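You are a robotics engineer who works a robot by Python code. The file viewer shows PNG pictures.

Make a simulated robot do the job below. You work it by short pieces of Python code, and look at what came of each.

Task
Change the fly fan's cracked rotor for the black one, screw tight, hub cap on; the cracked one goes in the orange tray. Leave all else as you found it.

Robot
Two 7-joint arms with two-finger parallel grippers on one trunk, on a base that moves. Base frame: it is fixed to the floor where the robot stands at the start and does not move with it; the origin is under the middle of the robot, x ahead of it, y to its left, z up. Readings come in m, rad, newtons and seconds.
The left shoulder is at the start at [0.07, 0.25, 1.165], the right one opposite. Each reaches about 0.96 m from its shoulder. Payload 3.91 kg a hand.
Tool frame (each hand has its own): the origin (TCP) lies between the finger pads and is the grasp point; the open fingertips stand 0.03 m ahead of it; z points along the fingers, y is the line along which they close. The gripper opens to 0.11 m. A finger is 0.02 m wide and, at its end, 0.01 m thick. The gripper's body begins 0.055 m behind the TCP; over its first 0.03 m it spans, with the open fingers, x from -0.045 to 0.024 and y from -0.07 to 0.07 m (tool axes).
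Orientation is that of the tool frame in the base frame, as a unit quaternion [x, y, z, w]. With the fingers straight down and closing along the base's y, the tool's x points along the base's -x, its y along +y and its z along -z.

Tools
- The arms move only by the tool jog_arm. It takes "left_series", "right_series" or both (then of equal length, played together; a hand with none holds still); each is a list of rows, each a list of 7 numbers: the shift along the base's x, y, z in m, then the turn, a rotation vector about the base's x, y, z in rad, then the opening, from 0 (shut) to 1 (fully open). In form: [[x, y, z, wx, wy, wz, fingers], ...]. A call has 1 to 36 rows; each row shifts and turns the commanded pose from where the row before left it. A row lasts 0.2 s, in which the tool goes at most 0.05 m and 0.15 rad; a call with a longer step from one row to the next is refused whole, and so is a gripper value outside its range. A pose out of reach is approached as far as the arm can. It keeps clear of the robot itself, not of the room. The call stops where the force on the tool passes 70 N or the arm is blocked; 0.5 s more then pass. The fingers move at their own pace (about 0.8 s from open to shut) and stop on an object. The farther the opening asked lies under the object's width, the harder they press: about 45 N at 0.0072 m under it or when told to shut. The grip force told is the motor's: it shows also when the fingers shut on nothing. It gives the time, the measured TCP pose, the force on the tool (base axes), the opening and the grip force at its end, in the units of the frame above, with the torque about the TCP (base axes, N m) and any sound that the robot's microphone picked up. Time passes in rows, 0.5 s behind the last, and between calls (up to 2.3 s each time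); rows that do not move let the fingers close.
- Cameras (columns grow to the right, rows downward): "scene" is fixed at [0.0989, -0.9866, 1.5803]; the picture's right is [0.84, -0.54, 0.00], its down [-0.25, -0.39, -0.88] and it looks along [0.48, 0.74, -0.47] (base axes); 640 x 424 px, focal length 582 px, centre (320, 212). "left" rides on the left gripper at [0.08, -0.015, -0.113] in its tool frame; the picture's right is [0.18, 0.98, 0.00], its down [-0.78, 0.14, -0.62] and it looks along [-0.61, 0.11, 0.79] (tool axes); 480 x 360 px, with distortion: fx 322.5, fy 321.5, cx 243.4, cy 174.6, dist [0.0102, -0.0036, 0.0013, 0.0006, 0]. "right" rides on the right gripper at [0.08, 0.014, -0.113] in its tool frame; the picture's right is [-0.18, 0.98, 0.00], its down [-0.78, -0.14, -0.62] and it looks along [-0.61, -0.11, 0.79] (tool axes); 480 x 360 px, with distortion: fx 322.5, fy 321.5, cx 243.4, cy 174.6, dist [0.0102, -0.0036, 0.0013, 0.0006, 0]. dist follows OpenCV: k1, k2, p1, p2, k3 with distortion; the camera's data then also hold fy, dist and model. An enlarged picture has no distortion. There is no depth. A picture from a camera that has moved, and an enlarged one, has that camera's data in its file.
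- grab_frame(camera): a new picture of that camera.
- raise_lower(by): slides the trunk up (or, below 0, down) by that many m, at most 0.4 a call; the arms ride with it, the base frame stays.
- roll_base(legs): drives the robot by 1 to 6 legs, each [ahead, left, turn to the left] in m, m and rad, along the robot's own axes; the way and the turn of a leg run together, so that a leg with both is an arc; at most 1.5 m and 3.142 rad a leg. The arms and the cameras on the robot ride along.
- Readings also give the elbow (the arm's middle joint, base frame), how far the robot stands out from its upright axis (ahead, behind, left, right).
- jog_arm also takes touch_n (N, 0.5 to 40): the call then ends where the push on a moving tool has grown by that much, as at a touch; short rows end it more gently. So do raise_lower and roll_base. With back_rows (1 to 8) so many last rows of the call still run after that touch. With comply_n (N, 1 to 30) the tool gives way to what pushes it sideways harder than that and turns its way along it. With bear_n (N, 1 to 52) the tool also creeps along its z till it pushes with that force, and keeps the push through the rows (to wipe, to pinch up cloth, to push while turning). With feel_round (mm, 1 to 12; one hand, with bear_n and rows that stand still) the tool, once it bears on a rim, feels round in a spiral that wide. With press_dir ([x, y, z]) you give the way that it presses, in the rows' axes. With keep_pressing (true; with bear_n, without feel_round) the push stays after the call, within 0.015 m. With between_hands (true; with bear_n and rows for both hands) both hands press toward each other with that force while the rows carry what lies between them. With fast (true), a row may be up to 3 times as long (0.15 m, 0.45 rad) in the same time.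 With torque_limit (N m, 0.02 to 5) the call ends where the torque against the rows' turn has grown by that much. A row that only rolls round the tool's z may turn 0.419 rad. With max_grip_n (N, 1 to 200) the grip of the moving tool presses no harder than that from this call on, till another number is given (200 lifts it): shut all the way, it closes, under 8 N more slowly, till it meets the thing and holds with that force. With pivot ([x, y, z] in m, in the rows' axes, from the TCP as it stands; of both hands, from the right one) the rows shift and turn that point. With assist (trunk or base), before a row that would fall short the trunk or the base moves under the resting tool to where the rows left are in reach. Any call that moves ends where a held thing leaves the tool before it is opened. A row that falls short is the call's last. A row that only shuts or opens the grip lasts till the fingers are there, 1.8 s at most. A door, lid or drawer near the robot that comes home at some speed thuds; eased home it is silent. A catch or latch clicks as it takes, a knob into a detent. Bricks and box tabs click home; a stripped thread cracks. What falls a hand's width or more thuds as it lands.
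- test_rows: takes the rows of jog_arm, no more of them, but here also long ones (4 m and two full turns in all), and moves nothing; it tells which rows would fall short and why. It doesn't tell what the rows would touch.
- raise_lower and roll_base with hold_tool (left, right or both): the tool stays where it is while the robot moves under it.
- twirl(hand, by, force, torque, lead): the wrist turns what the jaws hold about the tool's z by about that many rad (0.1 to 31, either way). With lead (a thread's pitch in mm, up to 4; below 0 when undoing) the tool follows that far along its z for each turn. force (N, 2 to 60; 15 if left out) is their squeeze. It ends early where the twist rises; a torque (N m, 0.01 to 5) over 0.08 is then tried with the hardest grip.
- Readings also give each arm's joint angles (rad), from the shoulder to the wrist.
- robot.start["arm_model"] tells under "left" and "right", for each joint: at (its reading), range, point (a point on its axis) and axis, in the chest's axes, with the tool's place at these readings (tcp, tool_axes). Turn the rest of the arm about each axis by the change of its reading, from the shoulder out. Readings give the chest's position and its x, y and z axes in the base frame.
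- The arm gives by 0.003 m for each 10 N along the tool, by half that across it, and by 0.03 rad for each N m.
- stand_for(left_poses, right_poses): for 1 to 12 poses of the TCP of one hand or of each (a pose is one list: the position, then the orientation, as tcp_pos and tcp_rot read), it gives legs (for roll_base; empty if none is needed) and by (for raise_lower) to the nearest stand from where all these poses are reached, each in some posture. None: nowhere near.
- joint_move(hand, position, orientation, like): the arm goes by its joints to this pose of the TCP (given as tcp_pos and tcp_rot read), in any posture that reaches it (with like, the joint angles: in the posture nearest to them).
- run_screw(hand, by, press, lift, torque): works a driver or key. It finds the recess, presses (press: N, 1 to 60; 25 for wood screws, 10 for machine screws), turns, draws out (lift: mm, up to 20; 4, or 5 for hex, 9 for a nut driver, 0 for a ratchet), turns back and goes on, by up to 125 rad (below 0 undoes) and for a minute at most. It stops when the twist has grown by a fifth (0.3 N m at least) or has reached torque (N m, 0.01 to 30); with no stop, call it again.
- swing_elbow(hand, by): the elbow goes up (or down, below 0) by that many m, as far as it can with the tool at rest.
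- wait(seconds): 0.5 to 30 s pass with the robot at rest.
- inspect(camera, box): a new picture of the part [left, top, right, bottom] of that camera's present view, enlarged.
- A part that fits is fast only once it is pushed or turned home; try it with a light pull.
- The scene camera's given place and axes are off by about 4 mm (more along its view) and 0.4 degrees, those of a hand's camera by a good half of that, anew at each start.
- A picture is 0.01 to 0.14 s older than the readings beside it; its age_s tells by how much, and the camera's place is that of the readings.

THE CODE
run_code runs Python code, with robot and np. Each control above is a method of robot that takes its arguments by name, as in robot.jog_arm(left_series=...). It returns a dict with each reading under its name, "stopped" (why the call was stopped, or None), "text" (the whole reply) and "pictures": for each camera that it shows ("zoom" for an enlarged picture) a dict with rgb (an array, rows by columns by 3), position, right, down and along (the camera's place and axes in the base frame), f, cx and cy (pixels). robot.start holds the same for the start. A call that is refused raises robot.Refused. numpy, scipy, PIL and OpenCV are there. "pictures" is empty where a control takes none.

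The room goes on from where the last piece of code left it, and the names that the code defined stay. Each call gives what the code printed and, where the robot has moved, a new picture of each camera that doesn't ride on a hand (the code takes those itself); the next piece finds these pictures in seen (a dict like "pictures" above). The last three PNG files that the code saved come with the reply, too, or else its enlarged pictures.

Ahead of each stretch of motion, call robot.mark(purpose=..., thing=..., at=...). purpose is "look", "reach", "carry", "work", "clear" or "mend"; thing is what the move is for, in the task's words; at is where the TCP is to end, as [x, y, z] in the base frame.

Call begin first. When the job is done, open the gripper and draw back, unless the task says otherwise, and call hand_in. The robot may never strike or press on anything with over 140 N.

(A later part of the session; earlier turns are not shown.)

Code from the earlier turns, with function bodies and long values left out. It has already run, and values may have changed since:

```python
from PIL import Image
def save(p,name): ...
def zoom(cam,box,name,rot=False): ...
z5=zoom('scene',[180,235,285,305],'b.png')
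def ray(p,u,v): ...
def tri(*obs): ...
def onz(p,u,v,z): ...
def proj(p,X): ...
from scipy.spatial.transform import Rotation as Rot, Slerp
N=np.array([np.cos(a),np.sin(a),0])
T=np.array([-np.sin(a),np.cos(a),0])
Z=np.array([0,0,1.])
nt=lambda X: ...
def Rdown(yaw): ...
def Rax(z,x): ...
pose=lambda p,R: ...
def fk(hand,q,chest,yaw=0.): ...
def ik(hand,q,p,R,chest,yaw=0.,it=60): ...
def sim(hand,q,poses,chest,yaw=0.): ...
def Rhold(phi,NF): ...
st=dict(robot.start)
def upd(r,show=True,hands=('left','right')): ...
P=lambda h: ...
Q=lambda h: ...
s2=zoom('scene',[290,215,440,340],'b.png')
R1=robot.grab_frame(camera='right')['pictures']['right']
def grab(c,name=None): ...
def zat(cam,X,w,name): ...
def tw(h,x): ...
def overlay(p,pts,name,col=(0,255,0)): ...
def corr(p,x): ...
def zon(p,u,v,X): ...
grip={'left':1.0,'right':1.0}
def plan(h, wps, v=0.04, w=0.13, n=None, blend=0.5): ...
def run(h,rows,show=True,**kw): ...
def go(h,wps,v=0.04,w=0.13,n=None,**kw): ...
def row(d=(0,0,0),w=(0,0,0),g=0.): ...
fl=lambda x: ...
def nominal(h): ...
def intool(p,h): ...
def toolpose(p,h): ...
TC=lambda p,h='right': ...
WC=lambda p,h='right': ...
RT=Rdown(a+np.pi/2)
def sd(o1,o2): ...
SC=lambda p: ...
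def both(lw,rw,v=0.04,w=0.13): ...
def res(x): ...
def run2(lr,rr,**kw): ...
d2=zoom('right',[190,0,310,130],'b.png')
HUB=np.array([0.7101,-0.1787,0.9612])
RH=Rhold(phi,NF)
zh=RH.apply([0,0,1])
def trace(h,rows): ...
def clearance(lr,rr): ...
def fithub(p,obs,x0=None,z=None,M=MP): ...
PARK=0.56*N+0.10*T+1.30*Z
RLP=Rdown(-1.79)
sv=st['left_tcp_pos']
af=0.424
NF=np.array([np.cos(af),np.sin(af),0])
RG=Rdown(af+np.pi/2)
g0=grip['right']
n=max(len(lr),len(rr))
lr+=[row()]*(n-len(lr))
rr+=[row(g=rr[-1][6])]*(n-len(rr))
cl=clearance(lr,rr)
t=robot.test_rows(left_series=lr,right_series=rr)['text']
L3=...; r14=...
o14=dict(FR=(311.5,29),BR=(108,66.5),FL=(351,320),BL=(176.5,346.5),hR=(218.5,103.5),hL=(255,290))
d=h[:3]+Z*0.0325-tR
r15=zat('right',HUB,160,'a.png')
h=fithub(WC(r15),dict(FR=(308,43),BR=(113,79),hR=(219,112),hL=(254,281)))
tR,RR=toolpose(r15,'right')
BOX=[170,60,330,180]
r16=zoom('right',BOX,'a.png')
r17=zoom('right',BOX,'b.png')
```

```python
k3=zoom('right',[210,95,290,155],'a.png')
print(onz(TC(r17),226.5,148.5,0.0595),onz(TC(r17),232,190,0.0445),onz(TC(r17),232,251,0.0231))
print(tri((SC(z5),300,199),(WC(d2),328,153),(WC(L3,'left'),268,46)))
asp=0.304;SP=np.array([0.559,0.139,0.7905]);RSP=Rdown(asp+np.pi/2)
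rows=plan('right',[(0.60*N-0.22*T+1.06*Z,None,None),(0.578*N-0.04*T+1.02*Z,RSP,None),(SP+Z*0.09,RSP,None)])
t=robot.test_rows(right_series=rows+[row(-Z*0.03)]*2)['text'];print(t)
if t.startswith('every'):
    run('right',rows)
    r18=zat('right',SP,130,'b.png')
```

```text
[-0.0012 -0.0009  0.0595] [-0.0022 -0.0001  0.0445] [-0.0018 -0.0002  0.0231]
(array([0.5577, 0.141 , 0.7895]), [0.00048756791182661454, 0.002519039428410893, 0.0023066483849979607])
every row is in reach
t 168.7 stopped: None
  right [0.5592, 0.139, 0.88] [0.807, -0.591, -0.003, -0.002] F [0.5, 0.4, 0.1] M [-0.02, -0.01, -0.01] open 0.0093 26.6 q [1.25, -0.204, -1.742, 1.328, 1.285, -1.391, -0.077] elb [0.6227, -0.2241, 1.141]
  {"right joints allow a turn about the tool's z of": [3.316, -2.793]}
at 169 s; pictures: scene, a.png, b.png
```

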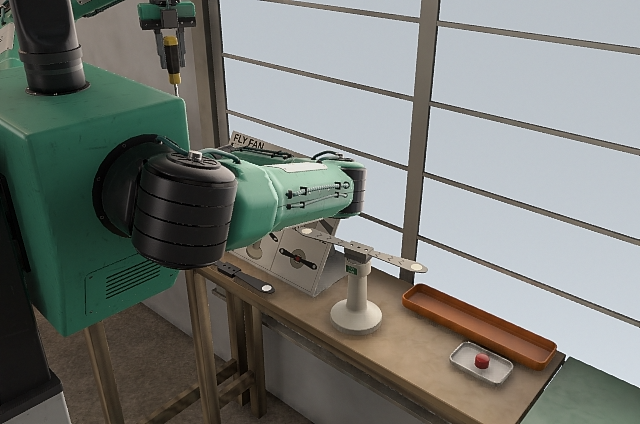

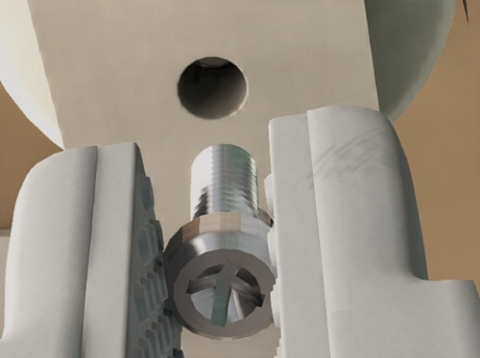

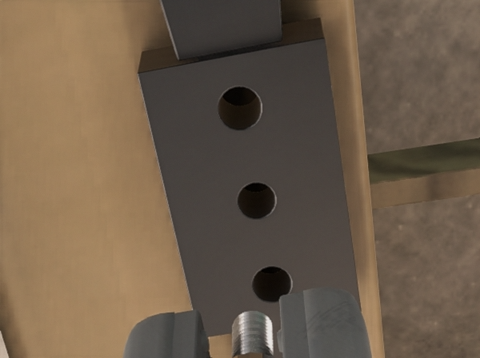

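```python
hs=fithub(WC(r18),dict(FR=(324.5,39),BR=(138.5,72),hR=(240.5,107.5),hC=(257,200.5),hL=(272.5,284.5)),np.r_[SP,asp])
print(onz(TC(k3),222,295,0.0231),[onz(TC(k3),224,172.5,z) for z in(0.043,0.0445,0.046)],onz(TC(k3),213,88,0.0595))
tR,RR=toolpose(r18,'right')
TIP=np.array([-0.002,-0.0001,0.0448])
d=hs[:3]+Z*0.0035-(tR+RR.apply(TIP));print(d)
run('right',[row(d*k) for k in(0.15,0.35,0.3,0.15,0.05)]+[row()])
r19=zoom('right',BOX,'a.png');k4=zoom('right',[210,95,290,155],'b.png')
```

```text
hub [0.5577 0.1389 0.7907 0.3061] rms 0.8
[-0.0019 -0.0004  0.0231] [array([-0.0015, -0.    ,  0.043 ]), array([-0.0023, -0.0002,  0.0445]), array([-0.0032, -0.0003,  0.046 ])] [-0.0012 -0.0009  0.0595]
[-0.0012 -0.0008 -0.0409]
t 169.9 stopped: None
  right [0.5566, 0.1392, 0.8399] [0.807, -0.591, -0.003, -0.002] F [0.1, 0.2, -0.5] M [-0.03, 0.02, 0.01] open 0.0093 27.1 q [1.19, -0.215, -1.778, 1.269, 1.243, -1.344, -0.101] elb [0.6119, -0.22, 1.1196]
  {"right joints allow a turn about the tool's z of": [3.316, -2.793]}
at 170 s; pictures: scene, a.png, b.png
```

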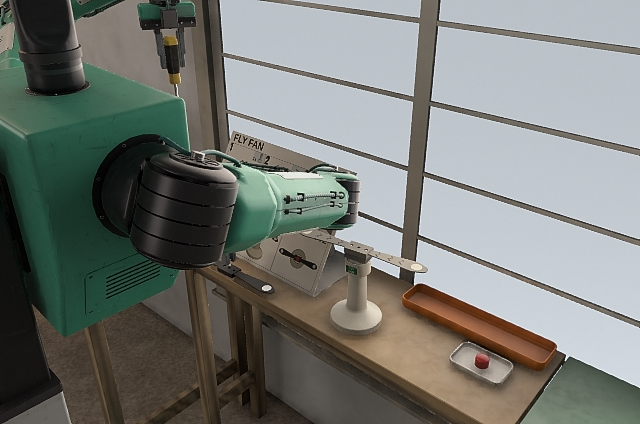

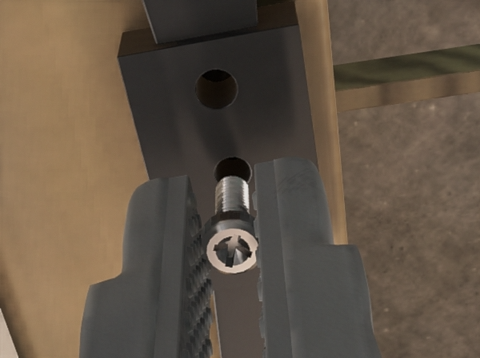

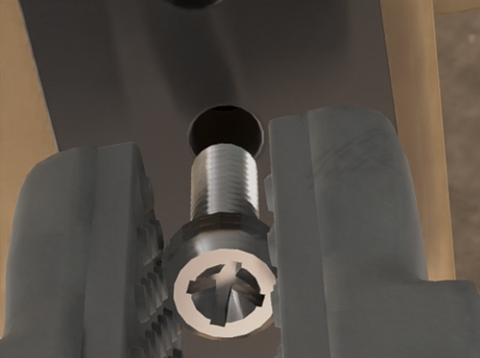

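```python
def hubtool(p,obs,x0=None,**k):
    h=fithub(WC(p),obs,x0,**k);t,R=toolpose(p,'right');o=R.inv().apply(h[:3]-t);print('   tool',t,'in tool',o);return h,o
hubtool(r16,dict(FR=(301,57),BR=(105,92),hR=(212,128)))
hubtool(r17,dict(FR=(288,3),BR=(117,34),hR=(210,67),hC=(226.5,148.5)))
hubtool(r19,dict(FR=(298,25),BR=(118,57.5),hR=(217,89),hC=(233,174.3)),hs)
def big(ps,name,s=2,gam=0.7):
    im=np.hstack([p['rgb'] for p in ps]);im=(255*(im/255.)**gam).astype(np.uint8)
    Image.fromarray(im).resize((im.shape[1]*s,im.shape[0]*s),Image.LANCZOS).save(name)
big([r16],'a.png');big([r17],'b.png');big([r19],'c.png')
```

```text
hub [ 0.7123 -0.1793  0.9659  0.4284] rms 0.84
   tool [ 0.7121 -0.1789  0.9961] in tool [0.0003 0.     0.0302]
hub [ 0.7117 -0.179   0.964   0.4234] rms 0.77
   tool [ 0.7109 -0.1797  1.0222] in tool [-0.0007 -0.0008  0.0582]
hub [0.5568 0.1397 0.791  0.3092] rms 0.32
   tool [0.5576 0.1386 0.839 ] in tool [-0.001   0.0003  0.048 ]
at 170 s; pictures: a.png, b.png, c.png
```

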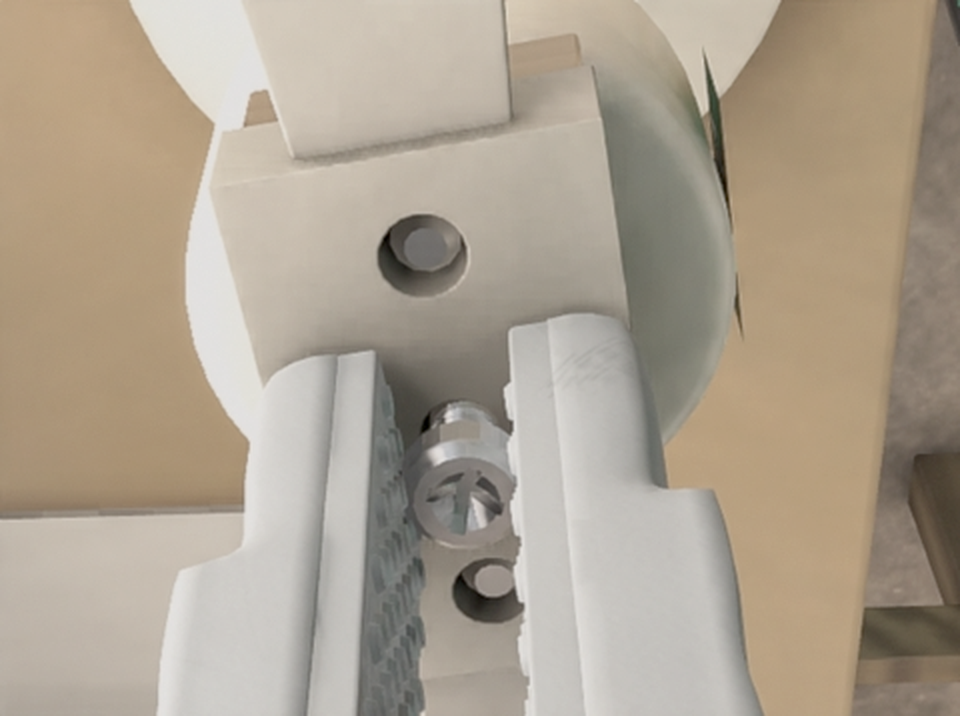

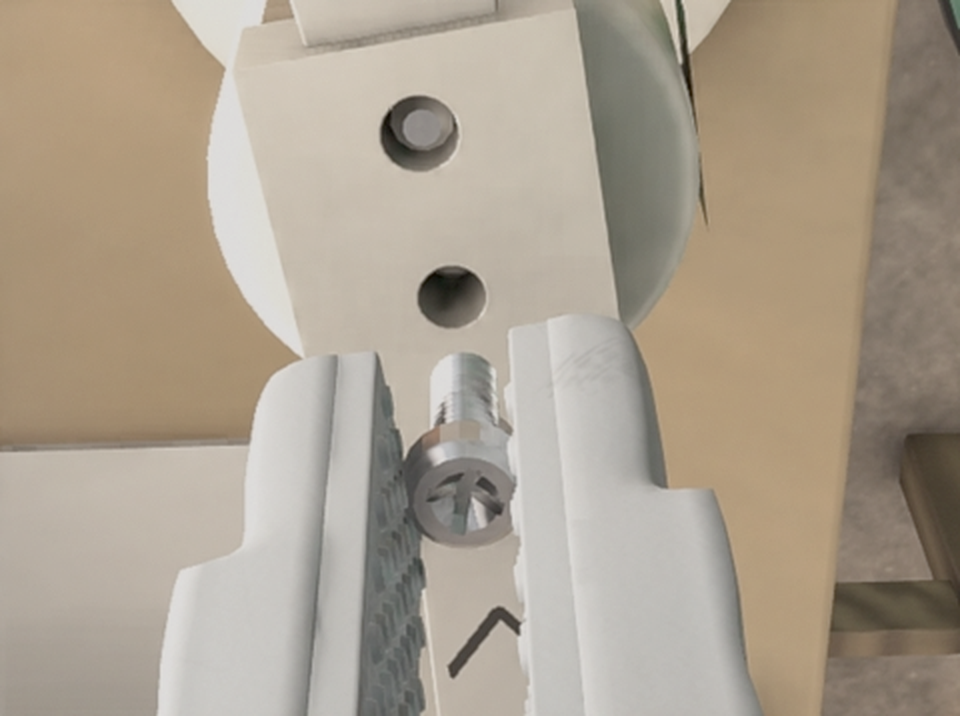

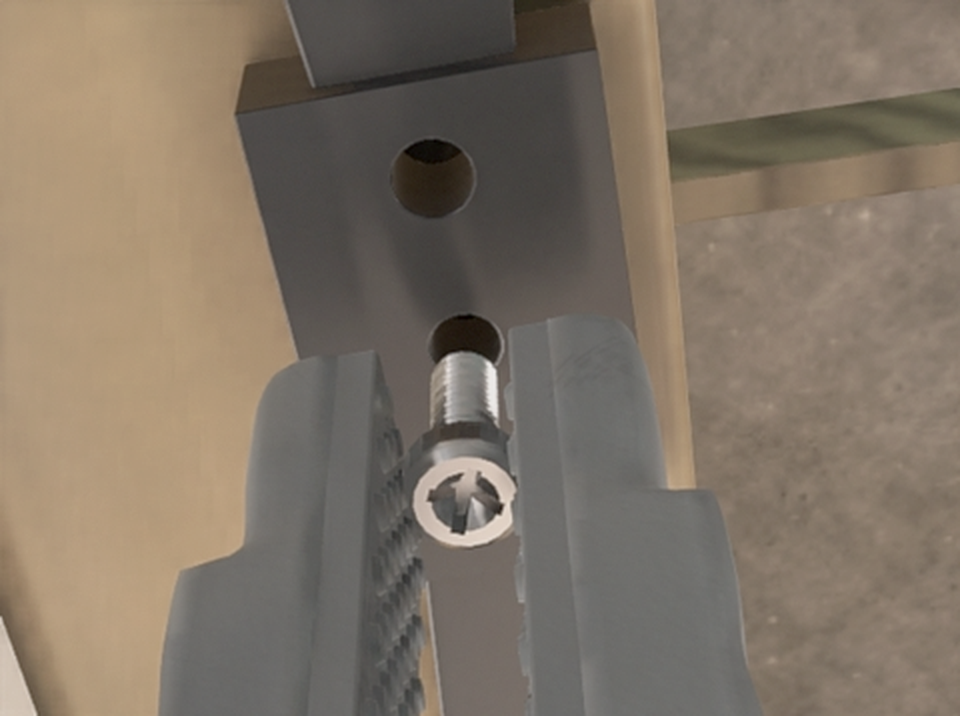

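```python
dx=Q('right').apply([-0.0004,0.0001,0])
r=run('right',[row(dx-Z*0.002)]+[row(-Z*0.002)]*8,touch_n=2.5)
r20=zoom('right',BOX,'a.png');print(toolpose(r20,'right')[0])
```

```text
t 172.3 stopped: stopped in row 9 (right hand): the force on the tool changed by as much as was asked; the commanded pose now lies on the row's line, as far along as the tool got
  right [0.5568, 0.1383, 0.823] [0.806, -0.592, -0.003, -0.002] F [-0.1, -0.5, 0.5] M [-0.01, -0.01, 0.0] open 0.0093 26.6 q [1.162, -0.223, -1.792, 1.237, 1.225, -1.323, -0.113] elb [0.6034, -0.2205, 1.1067]
  {"right joints allow a turn about the tool's z of": [3.316, -2.793], 'stopped in row 9 (right hand)': "the force on the tool changed by as much as was asked; the commanded pose now lies on the row's line, as far along as the tool got"}
[0.5578 0.1387 0.8233]
at 172 s; pictures: scene, a.png
```

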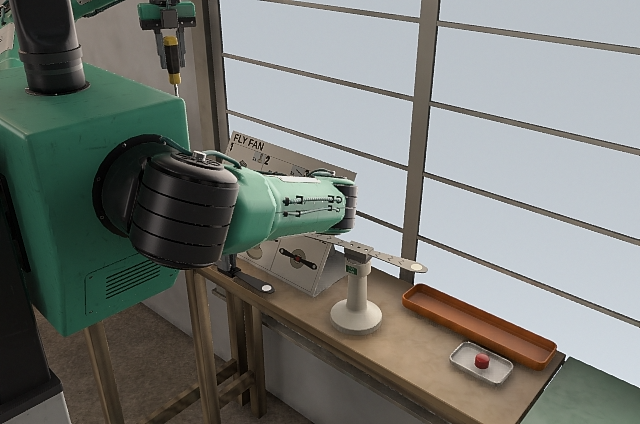

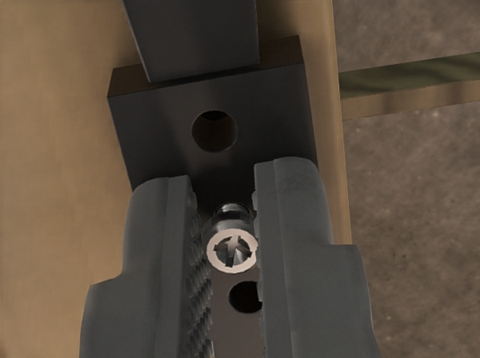

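```python
robot.mark(purpose='clear',thing='screw',at=fl(P('right')+Z*0.04))
run('right',[row(g=0.022/0.11)],show=False,max_grip_n=200)
HUB=np.array([0.7121,-0.1785,0.9625])
robot.mark(purpose='reach',thing='cracked rotor',at=fl(HUB+Z*0.021))
go('right',[(P('right')+Z*0.04,None,None),(0.578*N-0.04*T+1.02*Z,None,0.04),(0.60*N-0.22*T+1.055*Z,None,0.048),(HUB+Z*0.075,RG,None),(HUB+Z*0.04,RG,None)])
r21=zoom('right',BOX,'a.png');s7=zoom('scene',[190,240,280,300],'b.png')
```

```text
t 176.9 stopped: None
  right [0.7129, -0.1787, 1.0015] [0.841, -0.542, 0.001, 0.001] F [0.1, 0.0, -0.7] M [-0.01, -0.02, 0.0] open 0.0475 0.1 q [1.396, 0.634, -1.545, 1.892, 1.412, -1.543, -0.522] elb [0.6558, -0.5478, 1.2072]
  {"right joints allow a turn about the tool's z of": [3.491, -2.443]}
at 177 s; pictures: scene, a.png, b.png
```

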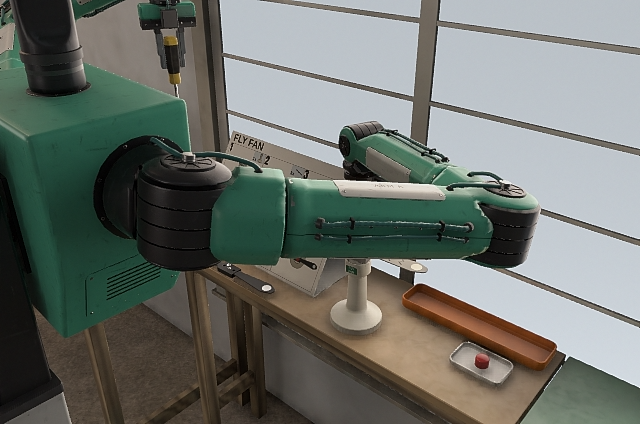

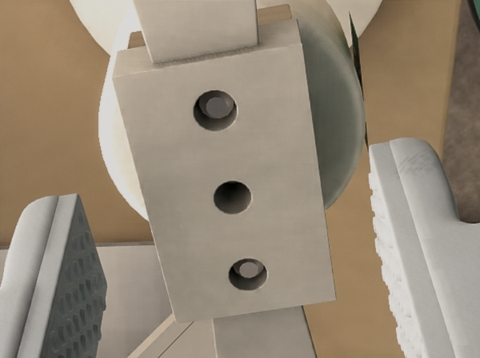

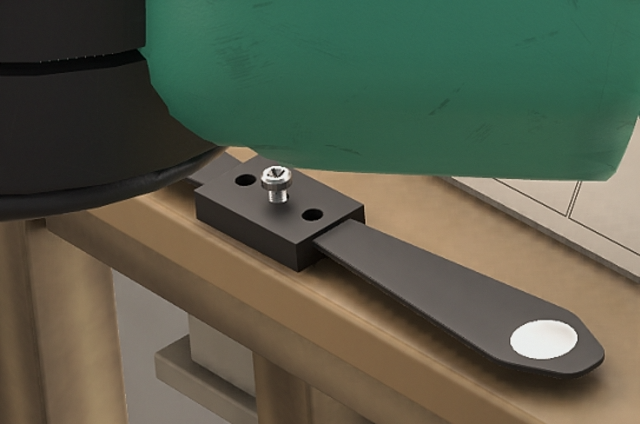

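```python
h,o=hubtool(r21,dict(FR=(301.5,42),BR=(112,77.5),FL=(336,300),BL=(176,321.5),hR=(215.5,110.5),hC=(232.5,197),hL=(247.5,274)))
d=Q('right').apply(o-[0,0,0.0205])
run('right',[row(d*k,g=g/0.11) for k,g in((0.3,.046),(0.45,.043),(0.25,.04))]+[row(g=0.04/0.11),row()],max_grip_n=35)
BOX2=[165,75,335,203]
r22=zoom('right',BOX2,'a.png');ROT_T=toolpose(r22,'right');print(ROT_T[0])
robot.mark(purpose='carry',thing='cracked rotor',at=[0.90,-0.343,0.815])
r=run('right',[row(Z*0.003)]*2+[row(Z*0.005)]*3,touch_n=4)
r23=zoom('right',[165,30,335,158],'b.png')
```

```text
hub [ 0.7104 -0.178   0.9621  0.4274] rms 1.22
   tool [ 0.711  -0.1787  1.0018] in tool [-0.001   0.0001  0.0397]
t 178.4 stopped: None
  right [0.7109, -0.1773, 0.9829] [0.841, -0.542, 0.0, 0.001] F [0.2, -0.1, -0.1] M [0.02, -0.05, 0.0] open 0.0317 25.6 q [1.368, 0.63, -1.559, 1.883, 1.379, -1.518, -0.524] elb [0.6507, -0.5463, 1.1976]
  {'left_mean force': [0.04, 0.02, -0.81], 'right_mean force': [-0.08, -0.07, -0.02], "right joints allow a turn about the tool's z of": [3.665, -2.443]}
[ 0.7123 -0.178   0.9835]
t 179.9 stopped: None
  right [0.7106, -0.1782, 1.0055] [0.841, -0.542, 0.001, 0.001] F [-0.1, -0.2, 0.0] M [0.03, 0.01, 0.0] open 0.0316 31.2 q [1.396, 0.634, -1.534, 1.894, 1.415, -1.552, -0.522] elb [0.652, -0.5445, 1.2069]
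  {"right joints allow a turn about the tool's z of": [3.491, -2.443]}
at 180 s; pictures: scene, a.png, b.png
```

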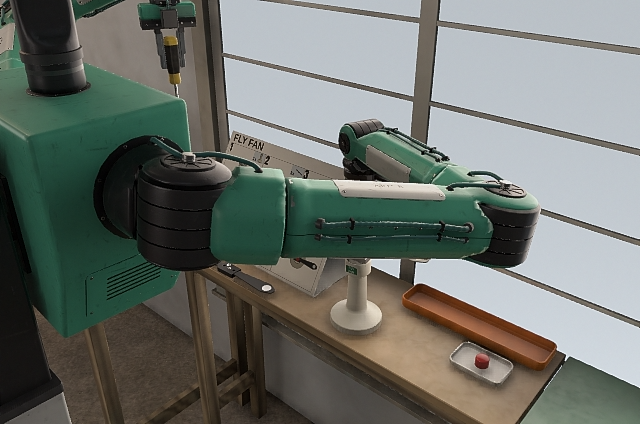

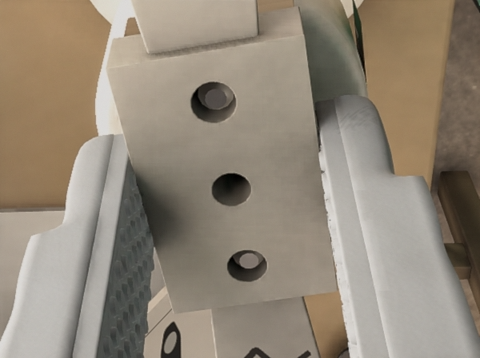

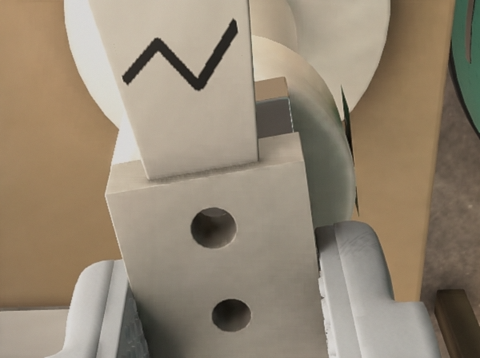

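```python
BOX3=[225,35,305,95]
ref21=zoom('right',BOX3,'a.png');REF_T=toolpose(ref21,'right');print(REF_T[0],REF_T[1].as_quat())
s8=zoom('scene',[395,270,565,382],'b.png')
R9=grab('right','c.png')
```

```text
[ 0.7118 -0.1793  1.0065] [ 0.8412 -0.5407 -0.0001  0.001 ]
at 180 s; pictures: a.png, b.png, c.png
```

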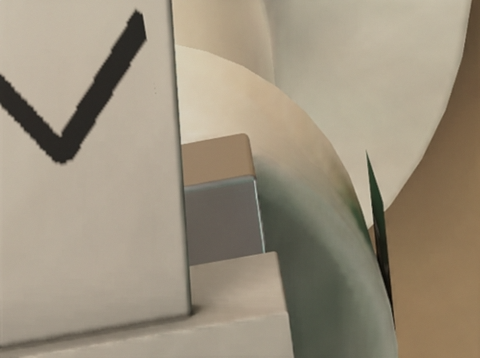

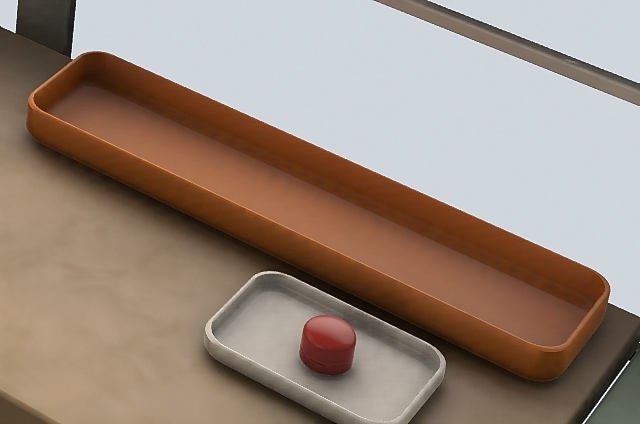

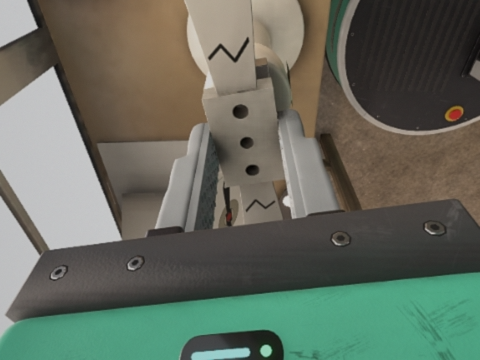

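```python
for z in(0.800,0.804):
    print(z,'front',[nt(onz(SC(s8),*q,z)) for q in[(50,116),(515,342)]],'back',[nt(onz(SC(s8),*q,z)) for q in[(120,57),(590,267)]],'ends',[nt(onz(SC(s8),*q,z)) for q in[(57,73),(585,322)]])
    print('  R1',[nt(onz(WC(R1),*q,z)) for q in[(214,120),(387,80),(290,82),(290,120)]])
print('rotor tips',[nt(onz(SC(s2),*q,0.961)) for q in[(90,46),(531,191)]])
print('bar',nt(onz(WC(R9),10,160,0.9)),nt(onz(WC(R9),45,240,0.9)),'mullion foot',nt(onz(WC(R9),58,50,0.779)),'table back',nt(onz(SC(s8),40,48,0.779)),nt(onz(SC(s8),630,313,0.779)))
o1,d1=ray(SC(s8),520,48);o2,d2=ray(WC(R9),14,160)
A=np.c_[nt(d1)[[0,2]],-nt(d2)[[0,2]]];s=np.linalg.solve(A,nt(o2-o1)[[0,2]]);print(nt(o1+s[0]*d1))
print('body',onz(TC(R9),5,316,-0.07),onz(TC(R9),43,252,-0.055),onz(TC(R9),457,199,-0.055))
```

```text
0.8 front [array([ 0.7445, -0.4238,  0.8   ]), array([ 0.7432, -0.7104,  0.8   ])] back [array([ 0.8234, -0.4218,  0.8   ]), array([ 0.8257, -0.7157,  0.8   ])] ends [array([ 0.7835, -0.4024,  0.8   ]), array([ 0.7818, -0.7312,  0.8   ])]
  R1 [array([ 0.7804, -0.736 ,  0.8   ]), array([ 0.775, -0.402,  0.8  ]), array([ 0.7371, -0.5763,  0.8   ]), array([ 0.8158, -0.5878,  0.8   ])]
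0.804 front [array([ 0.7398, -0.4266,  0.804 ]), array([ 0.7385, -0.7118,  0.804 ])] back [array([ 0.8183, -0.4247,  0.804 ]), array([ 0.8206, -0.7171,  0.804 ])] ends [array([ 0.7786, -0.4054,  0.804 ]), array([ 0.7769, -0.7324,  0.804 ])]
  R1 [array([ 0.7784, -0.7351,  0.804 ]), array([ 0.773 , -0.4034,  0.804 ]), array([ 0.7354, -0.5765,  0.804 ]), array([ 0.8135, -0.5879,  0.804 ])]
rotor tips [array([ 0.6106, -0.2142,  0.961 ]), array([ 0.6568, -0.5125,  0.961 ])]
bar [ 0.8343 -0.2971  0.9   ] [ 0.8451 -0.1976  0.9   ] mullion foot [ 0.8299 -0.3496  0.779 ] table back [ 0.8246 -0.3636  0.779 ] [ 0.8304 -0.7397  0.779 ]
[ 0.8074 -0.6619  0.9267]
body [ 0.0177 -0.0589 -0.07  ] [ 0.0228 -0.0536 -0.055 ] [ 0.0234  0.0538 -0.055 ]
at 180 s; pictures: none, as the robot has not moved
```

```python
RO=Rot.from_rotvec(-T*np.radians(8))*RT;print(nt(RO.apply([0,0,-1])))
OT=0.7775*N-0.568*T+0.781*Z
PO=OT-RO.apply([0,0,0.0325])+Z*0.0022
robot.mark(purpose='carry',thing='cracked rotor',at=fl(PO))
rows=plan('right',[(0.70*N-0.50*T+1.015*Z,None,None),(0.75*N-0.568*T+0.96*Z,RO,None),(PO+Z*0.045-N*0.003,RO,None)],v=0.035)
t=robot.test_rows(right_series=rows+[row(-Z*0.025)]*2)['text'];print(t)
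if t.startswith('every'):
    run('right',rows)
    R10=grab('right','a.png');s9=zoom('scene',[395,270,565,382],'b.png')
```

```text
[-0.1392  0.      0.9903]
every row is in reach
t 183.1 stopped: None
  right [0.8962, -0.3412, 0.8603] [0.794, -0.603, 0.042, -0.055] F [0.8, -0.2, 0.1] M [-0.05, 0.02, 0.01] open 0.0316 31.6 q [1.216, 0.771, -1.571, 1.367, 1.283, -1.161, -0.972] elb [0.6149, -0.5996, 1.1621]
  {"right joints allow a turn about the tool's z of": [4.014, -1.92]}
at 183 s; pictures: scene, a.png, b.png
```

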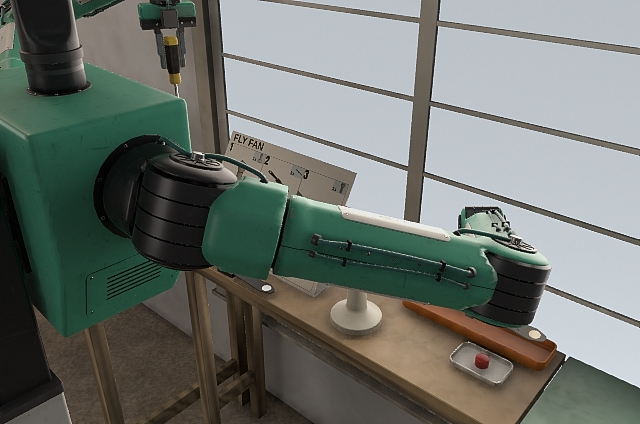

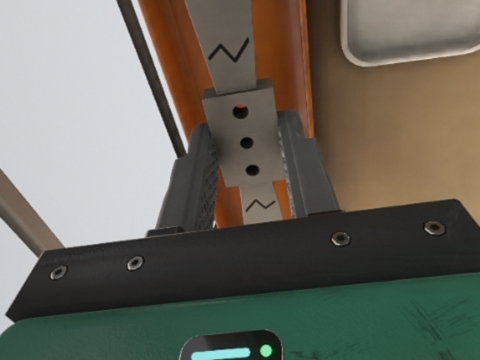

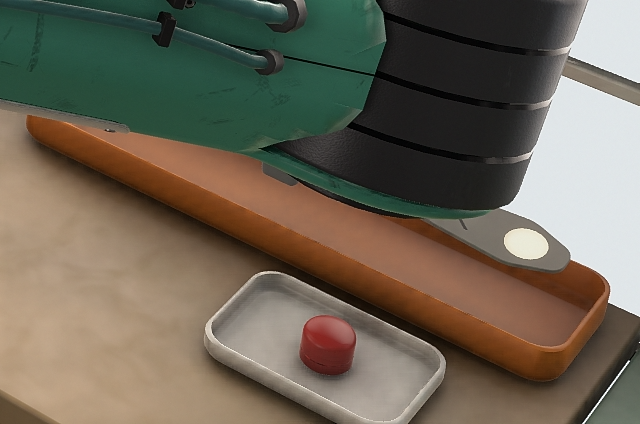

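```python
tR,RR=toolpose(R10,'right');hc=tR+RR.apply([0,0,0.0205]);print('hub',nt(hc))
print('rims',[nt(onz(WC(R10),*q,0.803)) for q in[(139,2),(183,125),(305,2),(313,130)]])
print('tip',nt(onz(SC(s9),567,262,hc[2]-0.001)))
for q in[(2,168),(2,205),(60,240)]:
    o,d=ray(WC(R10),*q);print([nt(o+d*(n-o@N)/(d@N)) for n in(0.83,0.85)])
for q in[(500,44),(500,58)]:
    o,d=ray(SC(s8),*q);print([nt(o+d*(n-o@N)/(d@N)) for n in(0.83,0.85)])
```

```text
hub [ 0.7743 -0.5674  0.84  ]
rims [array([ 0.8221, -0.6301,  0.803 ]), array([ 0.8207, -0.561 ,  0.803 ]), array([ 0.7433, -0.6179,  0.803 ]), array([ 0.7429, -0.5498,  0.803 ])]
tip [ 0.7718 -0.7184  0.839 ]
[array([ 0.83  , -0.6085,  0.9069]), array([ 0.85  , -0.5989,  0.8925])]
[array([ 0.83  , -0.6006,  0.9138]), array([ 0.85  , -0.5891,  0.9011])]
[array([ 0.83  , -0.5768,  0.9067]), array([ 0.85  , -0.56  ,  0.8923])]
[array([ 0.83  , -0.644 ,  0.9092]), array([ 0.85  , -0.6373,  0.8957])]
[array([ 0.83  , -0.6455,  0.9008]), array([ 0.85  , -0.6388,  0.8872])]
at 183 s; pictures: none, as the robot has not moved
```

```python
r=run('right',[row(N*0.0025-Z*0.01)]*2+[row(-Z*0.01)]*2+[row(-Z*0.003)]*4,touch_n=3)
R11=grab('right','a.png');print(nt(P('right')))
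```

```text
t 185.8 stopped: stopped in row 7 (right hand): the force on the tool changed by as much as was asked; the commanded pose now lies on the row's line, as far along as the tool got
  right [0.8992, -0.3401, 0.8175] [0.794, -0.604, 0.041, -0.055] F [-0.8, -0.4, 0.1] M [0.01, 0.0, -0.02] open 0.0316 31.1 q [1.155, 0.726, -1.573, 1.276, 1.264, -1.1, -1.002] elb [0.6176, -0.5857, 1.1413]
  {"right joints allow a turn about the tool's z of": [4.189, -1.92], 'stopped in row 7 (right hand)': "the force on the tool changed by as much as was asked; the commanded pose now lies on the row's line, as far along as the tool got"}
[ 0.7756 -0.568   0.8175]
at 186 s; pictures: scene, a.png
```

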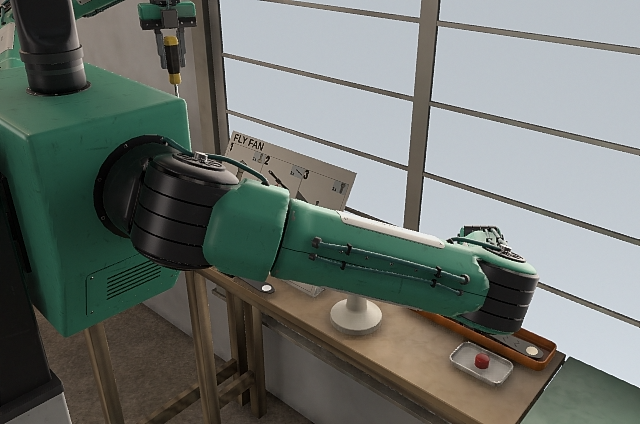

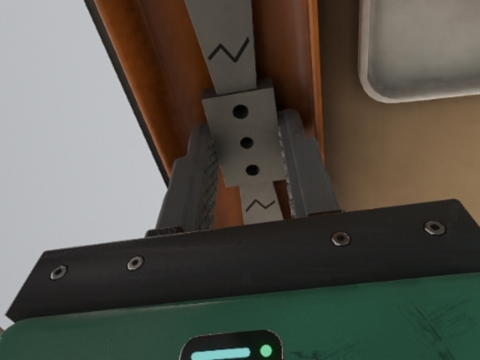

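```python
robot.mark(purpose='clear',thing='cracked rotor',at=fl(tw('right',[0,0,-0.05])))
run('right',[row(g=0.041/0.11)],show=False)
SP=np.array([0.5573,0.1392,0.7908]);asp=0.308;RSP=Rdown(asp+np.pi/2)
robot.mark(purpose='reach',thing='black rotor',at=fl(SP+Z*0.0205))
rows=plan('right',[(tw('right',[0,0,-0.05]),None,None),(0.72*N-0.52*T+0.99*Z,RSP,0.048),(0.66*N-0.41*T+1.045*Z,None,None),(0.595*N-0.2*T+1.055*Z,None,None),(0.577*N-0.04*T+1.01*Z,None,None),(SP+Z*0.11,None,None),(SP+Z*0.045,None,None)],v=0.045)
t=robot.test_rows(right_series=rows+[row(-Z*0.025)])['text'];print(t,len(rows))
if t.startswith('every'):
    run('right',rows)
    r24=zoom('right',BOX,'a.png');s9=zoom('scene',[395,270,565,382],'b.png');s10=zoom('scene',[330,232,390,282],'c.png')
```

```text
every row is in reach 22
t 191.3 stopped: None
  right [0.5597, 0.1398, 0.8341] [0.806, -0.593, 0.001, -0.002] F [-0.1, 0.0, 0.0] M [0.01, 0.01, -0.02] open 0.0484 0.0 q [1.169, -0.22, -1.768, 1.25, 1.216, -1.354, -0.11] elb [0.6074, -0.2207, 1.1108]
  {"right joints allow a turn about the tool's z of": [3.316, -2.793]}
at 191 s; pictures: scene, a.png, b.png, c.png
```

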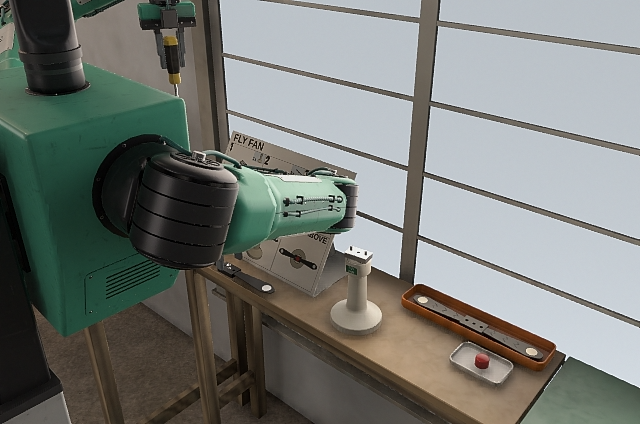

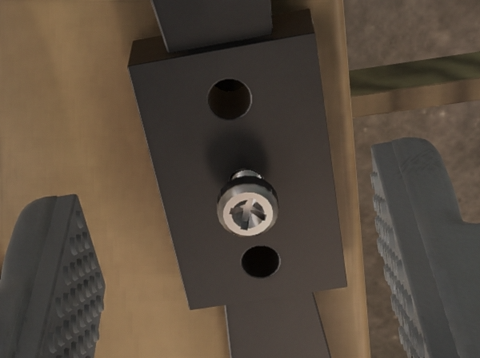

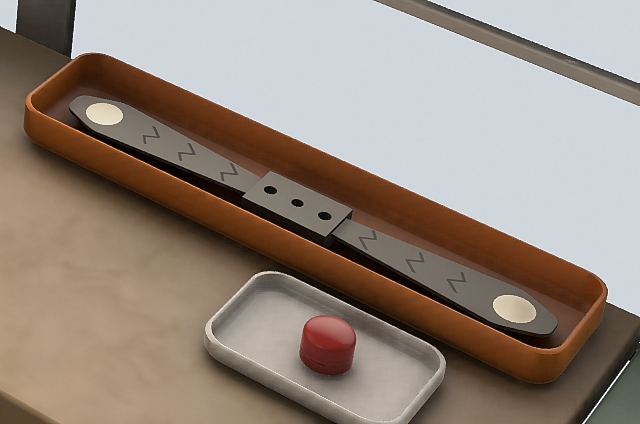

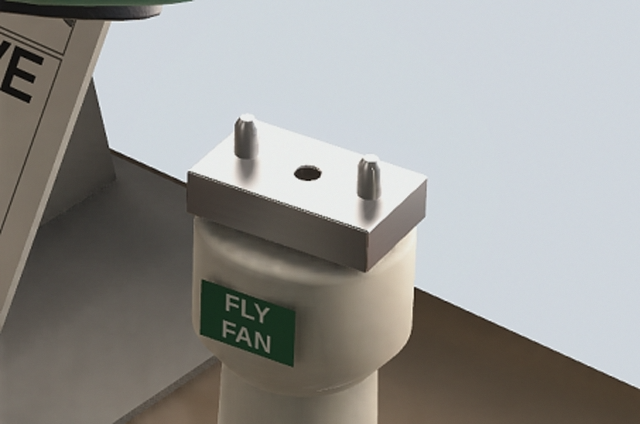

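```python
h,o=hubtool(r24,dict(FR=(315,33),BR=(128,67),FL=(346,286),BL=(190,309),hR=(230,99),hL=(260.5,261.5)),np.r_[SP,asp])
d=Q('right').apply(o-[0,0,0.0207])
run('right',[row(d*k,g=g/0.11) for k,g in((0.3,.046),(0.45,.043),(0.25,.04))]+[row(g=0.04/0.11),row(),row()],max_grip_n=35)
r25=zoom('right',BOX2,'a.png')
robot.mark(purpose='carry',thing='black rotor',at=fl(ROT_T[0]))
run('right',[row(Z*0.003),row(Z*0.006),row(Z*0.012),row(Z*0.012)])
r26=zoom('right',BOX2,'b.png');s11=zoom('scene',[180,225,290,298],'c.png')
```

```text
hub [0.5565 0.1407 0.7902 0.3076] rms 1.08
   tool [0.5592 0.1402 0.8341] in tool [-0.0013  0.0026  0.0439]
t 193.2 stopped: None
  right [0.5546, 0.1414, 0.811] [0.806, -0.593, 0.001, -0.003] F [0.7, 0.5, 0.2] M [0.04, -0.01, -0.01] open 0.0312 31.6 q [1.133, -0.236, -1.787, 1.211, 1.19, -1.328, -0.117] elb [0.5972, -0.2166, 1.0996]
  {'left_mean force': [0.07, -0.05, -0.83], 'right_mean force': [-0.19, -0.21, 0.24], "right joints allow a turn about the tool's z of": [3.316, -2.793]}
t 194.4 stopped: None
  right [0.5557, 0.1397, 0.843] [0.806, -0.593, 0.001, -0.003] F [0.2, -0.2, -0.9] M [0.01, 0.0, 0.01] open 0.0312 31.0 q [1.173, -0.218, -1.751, 1.274, 1.211, -1.375, -0.094] elb [0.6095, -0.2205, 1.111]
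  {"right joints allow a turn about the tool's z of": [3.316, -2.793]}
at 194 s; pictures: scene, a.png, b.png, c.png
```

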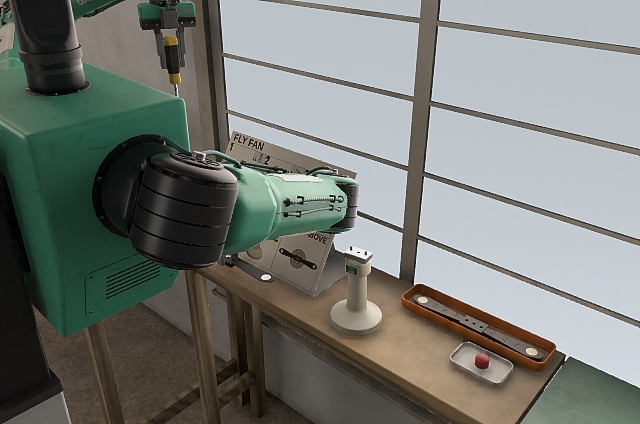

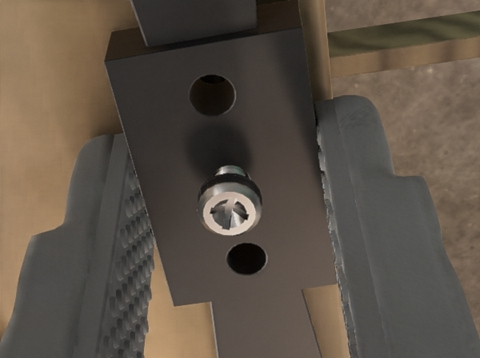

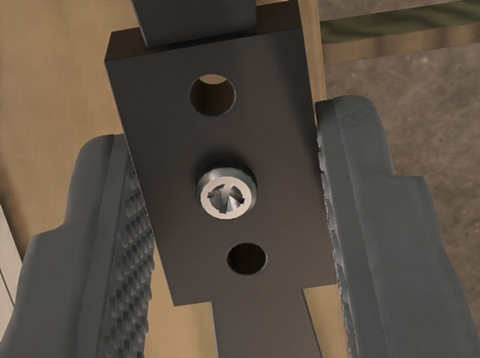

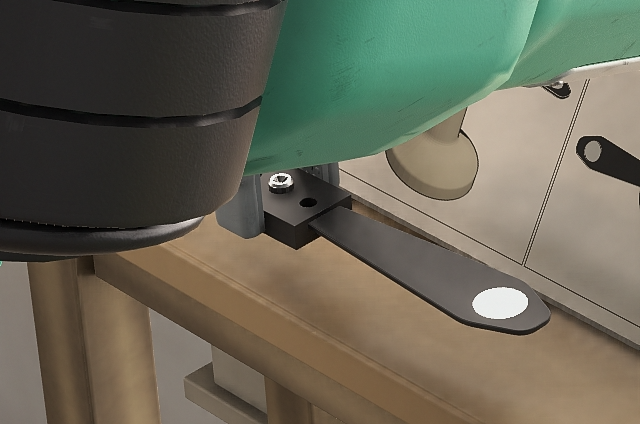

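```python
_,oo=hubtool(r22,dict(FR=(304.5,34),BR=(107,69),FL=(336,293),BL=(173,313),hR=(213.5,102),hC=(232,189),hL=(247.5,266)))
_,on=hubtool(r25,dict(FR=(301.5,28),BR=(105,62),FL=(336,284),BL=(173.5,306),hR=(212.5,95),hL=(247.5,258.5)),np.r_[SP,asp])
off=np.array([0.0012,-0.0001,0.0004])
tgt=np.array([0.7114,-0.1786,1.0058])-REF_T[1].apply(off)
rows=plan('right',[(SP+Z*0.19,None,None),(0.585*N-0.10*T+1.03*Z,None,None),(tgt+Z*0.025+T*0.02,REF_T[1],None),(tgt,None,None)])
run('right',rows+[row()])
k5=zoom('right',BOX3,'a.png');r27=zoom('right',[165,30,335,158],'b.png')
big([ref21,k5],'a.png',2,0.8);print(toolpose(k5,'right')[0],toolpose(k5,'right')[1].as_quat())
```

```text
hub [ 0.7126 -0.1786  0.9631  0.4212] rms 1.03
   tool [ 0.7123 -0.178   0.9835] in tool [ 0.0007 -0.      0.0204]
hub [0.5558 0.1409 0.79   0.3078] rms 1.0
   tool [0.5552 0.142  0.812 ] in tool [ 0.0012 -0.0001  0.0219]
t 197.8 stopped: None
  right [0.7109, -0.1759, 1.0061] [0.842, -0.54, -0.001, 0.001] F [0.7, -0.6, -0.7] M [-0.03, -0.04, -0.03] open 0.0312 31.0 q [1.388, 0.628, -1.525, 1.894, 1.408, -1.557, -0.52] elb [0.6516, -0.5438, 1.2069]
  {"right joints allow a turn about the tool's z of": [3.491, -2.443]}
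[ 0.709  -0.1758  1.0065] [ 0.8421 -0.5393 -0.0005  0.0014]
at 198 s; pictures: scene, b.png, a.png
```

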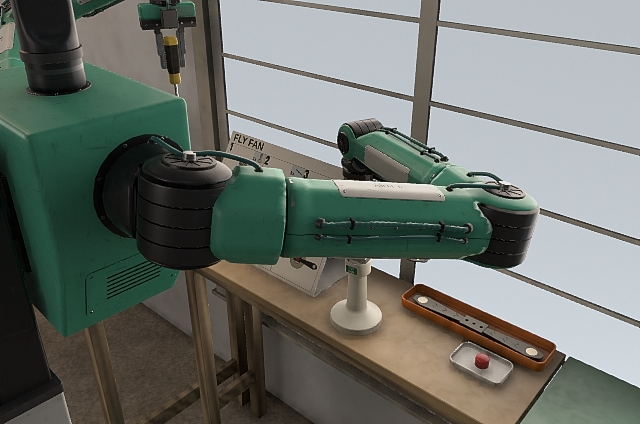

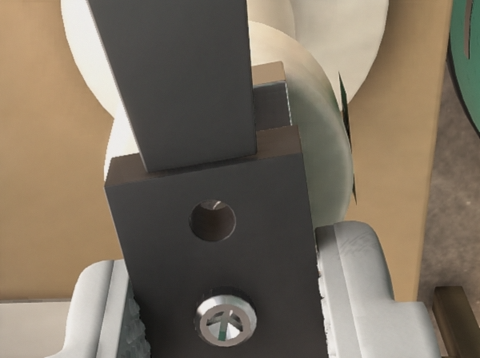

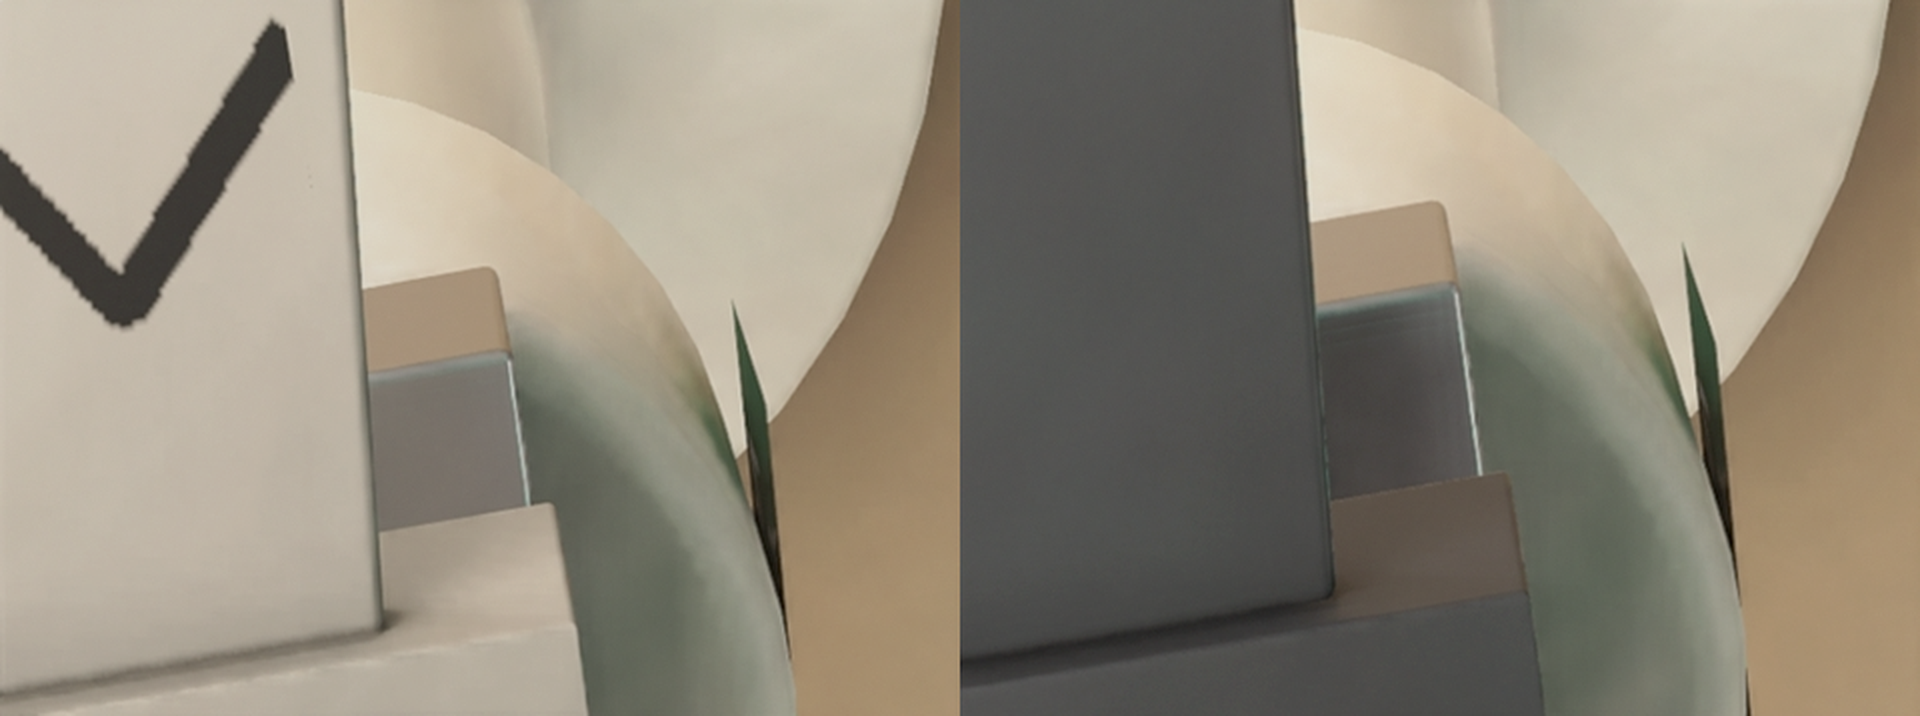

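```python
p0=onz(TC(ref21),256,176,0.0544)-onz(TC(ref21),276,251.5,0.0324)
p1=onz(TC(k5),248.5,142.5,0.0547)-onz(TC(k5),274,236.5,0.0330)
dd=p1-p0;dd[2]=0;print(p0,p1,dd)
dx=Q('right').apply(dd)
run('right',[row(dx-Z*0.004,w=-Z*0.004),row(-Z*0.004),row()])
k6=zoom('right',BOX3,'a.png');r27=zoom('right',BOX2,'b.png')
```

```text
[-0.0017 -0.0005  0.022 ] [ 0.0002 -0.0008  0.0217] [ 0.0019 -0.0003  0.    ]
t 198.5 stopped: None
  right [0.7113, -0.1776, 0.9989] [0.842, -0.54, -0.001, 0.002] F [-0.1, -0.1, 0.2] M [0.0, 0.03, 0.0] open 0.0312 30.6 q [1.377, 0.63, -1.531, 1.89, 1.4, -1.55, -0.525] elb [0.6527, -0.5435, 1.2027]
  {"right joints allow a turn about the tool's z of": [3.491, -2.443]}
at 199 s; pictures: scene, a.png, b.png
```

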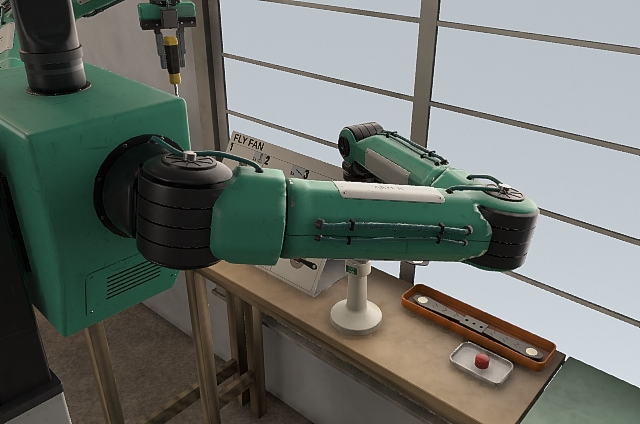

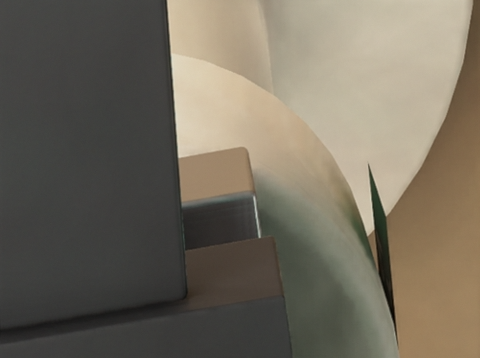

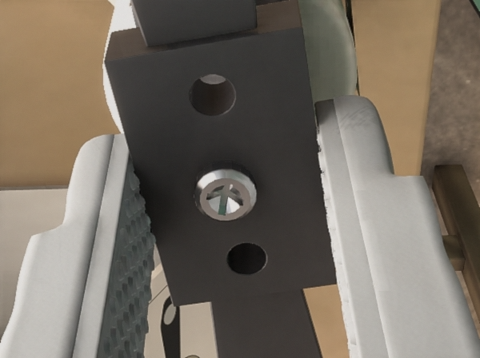

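```python
p2=onz(TC(k6),254.5,191,0.0467)-onz(TC(k6),274,236.5,0.0330);dd=p2-p0;dd[2]=0;print(dd)
if np.linalg.norm(dd)<0.0012:
    r=run('right',[row(Q('right').apply(dd)-Z*0.002)]+[row(-Z*0.002)]*9,touch_n=5)
    r28=zoom('right',BOX2,'a.png');print(toolpose(r28,'right')[0])
    big([r22,r28],'a.png',2,0.7)
```

```text
[ 0.0005 -0.0004  0.    ]
t 201.0 stopped: stopped in row 10 (right hand): the force on the tool changed by as much as was asked; the commanded pose now lies on the row's line, as far along as the tool got
  right [0.7097, -0.1772, 0.9835] [0.842, -0.539, -0.002, 0.0] F [-1.0, 2.2, -0.6] M [0.1, 0.03, 0.03] open 0.0312 30.7 q [1.368, 0.632, -1.557, 1.883, 1.384, -1.517, -0.529] elb [0.6518, -0.547, 1.1962]
  {"right joints allow a turn about the tool's z of": [3.665, -2.443], 'stopped in row 10 (right hand)': "the force on the tool changed by as much as was asked; the commanded pose now lies on the row's line, as far along as the tool got"}
[ 0.7112 -0.1783  0.9837]
at 201 s; pictures: scene, a.png
```

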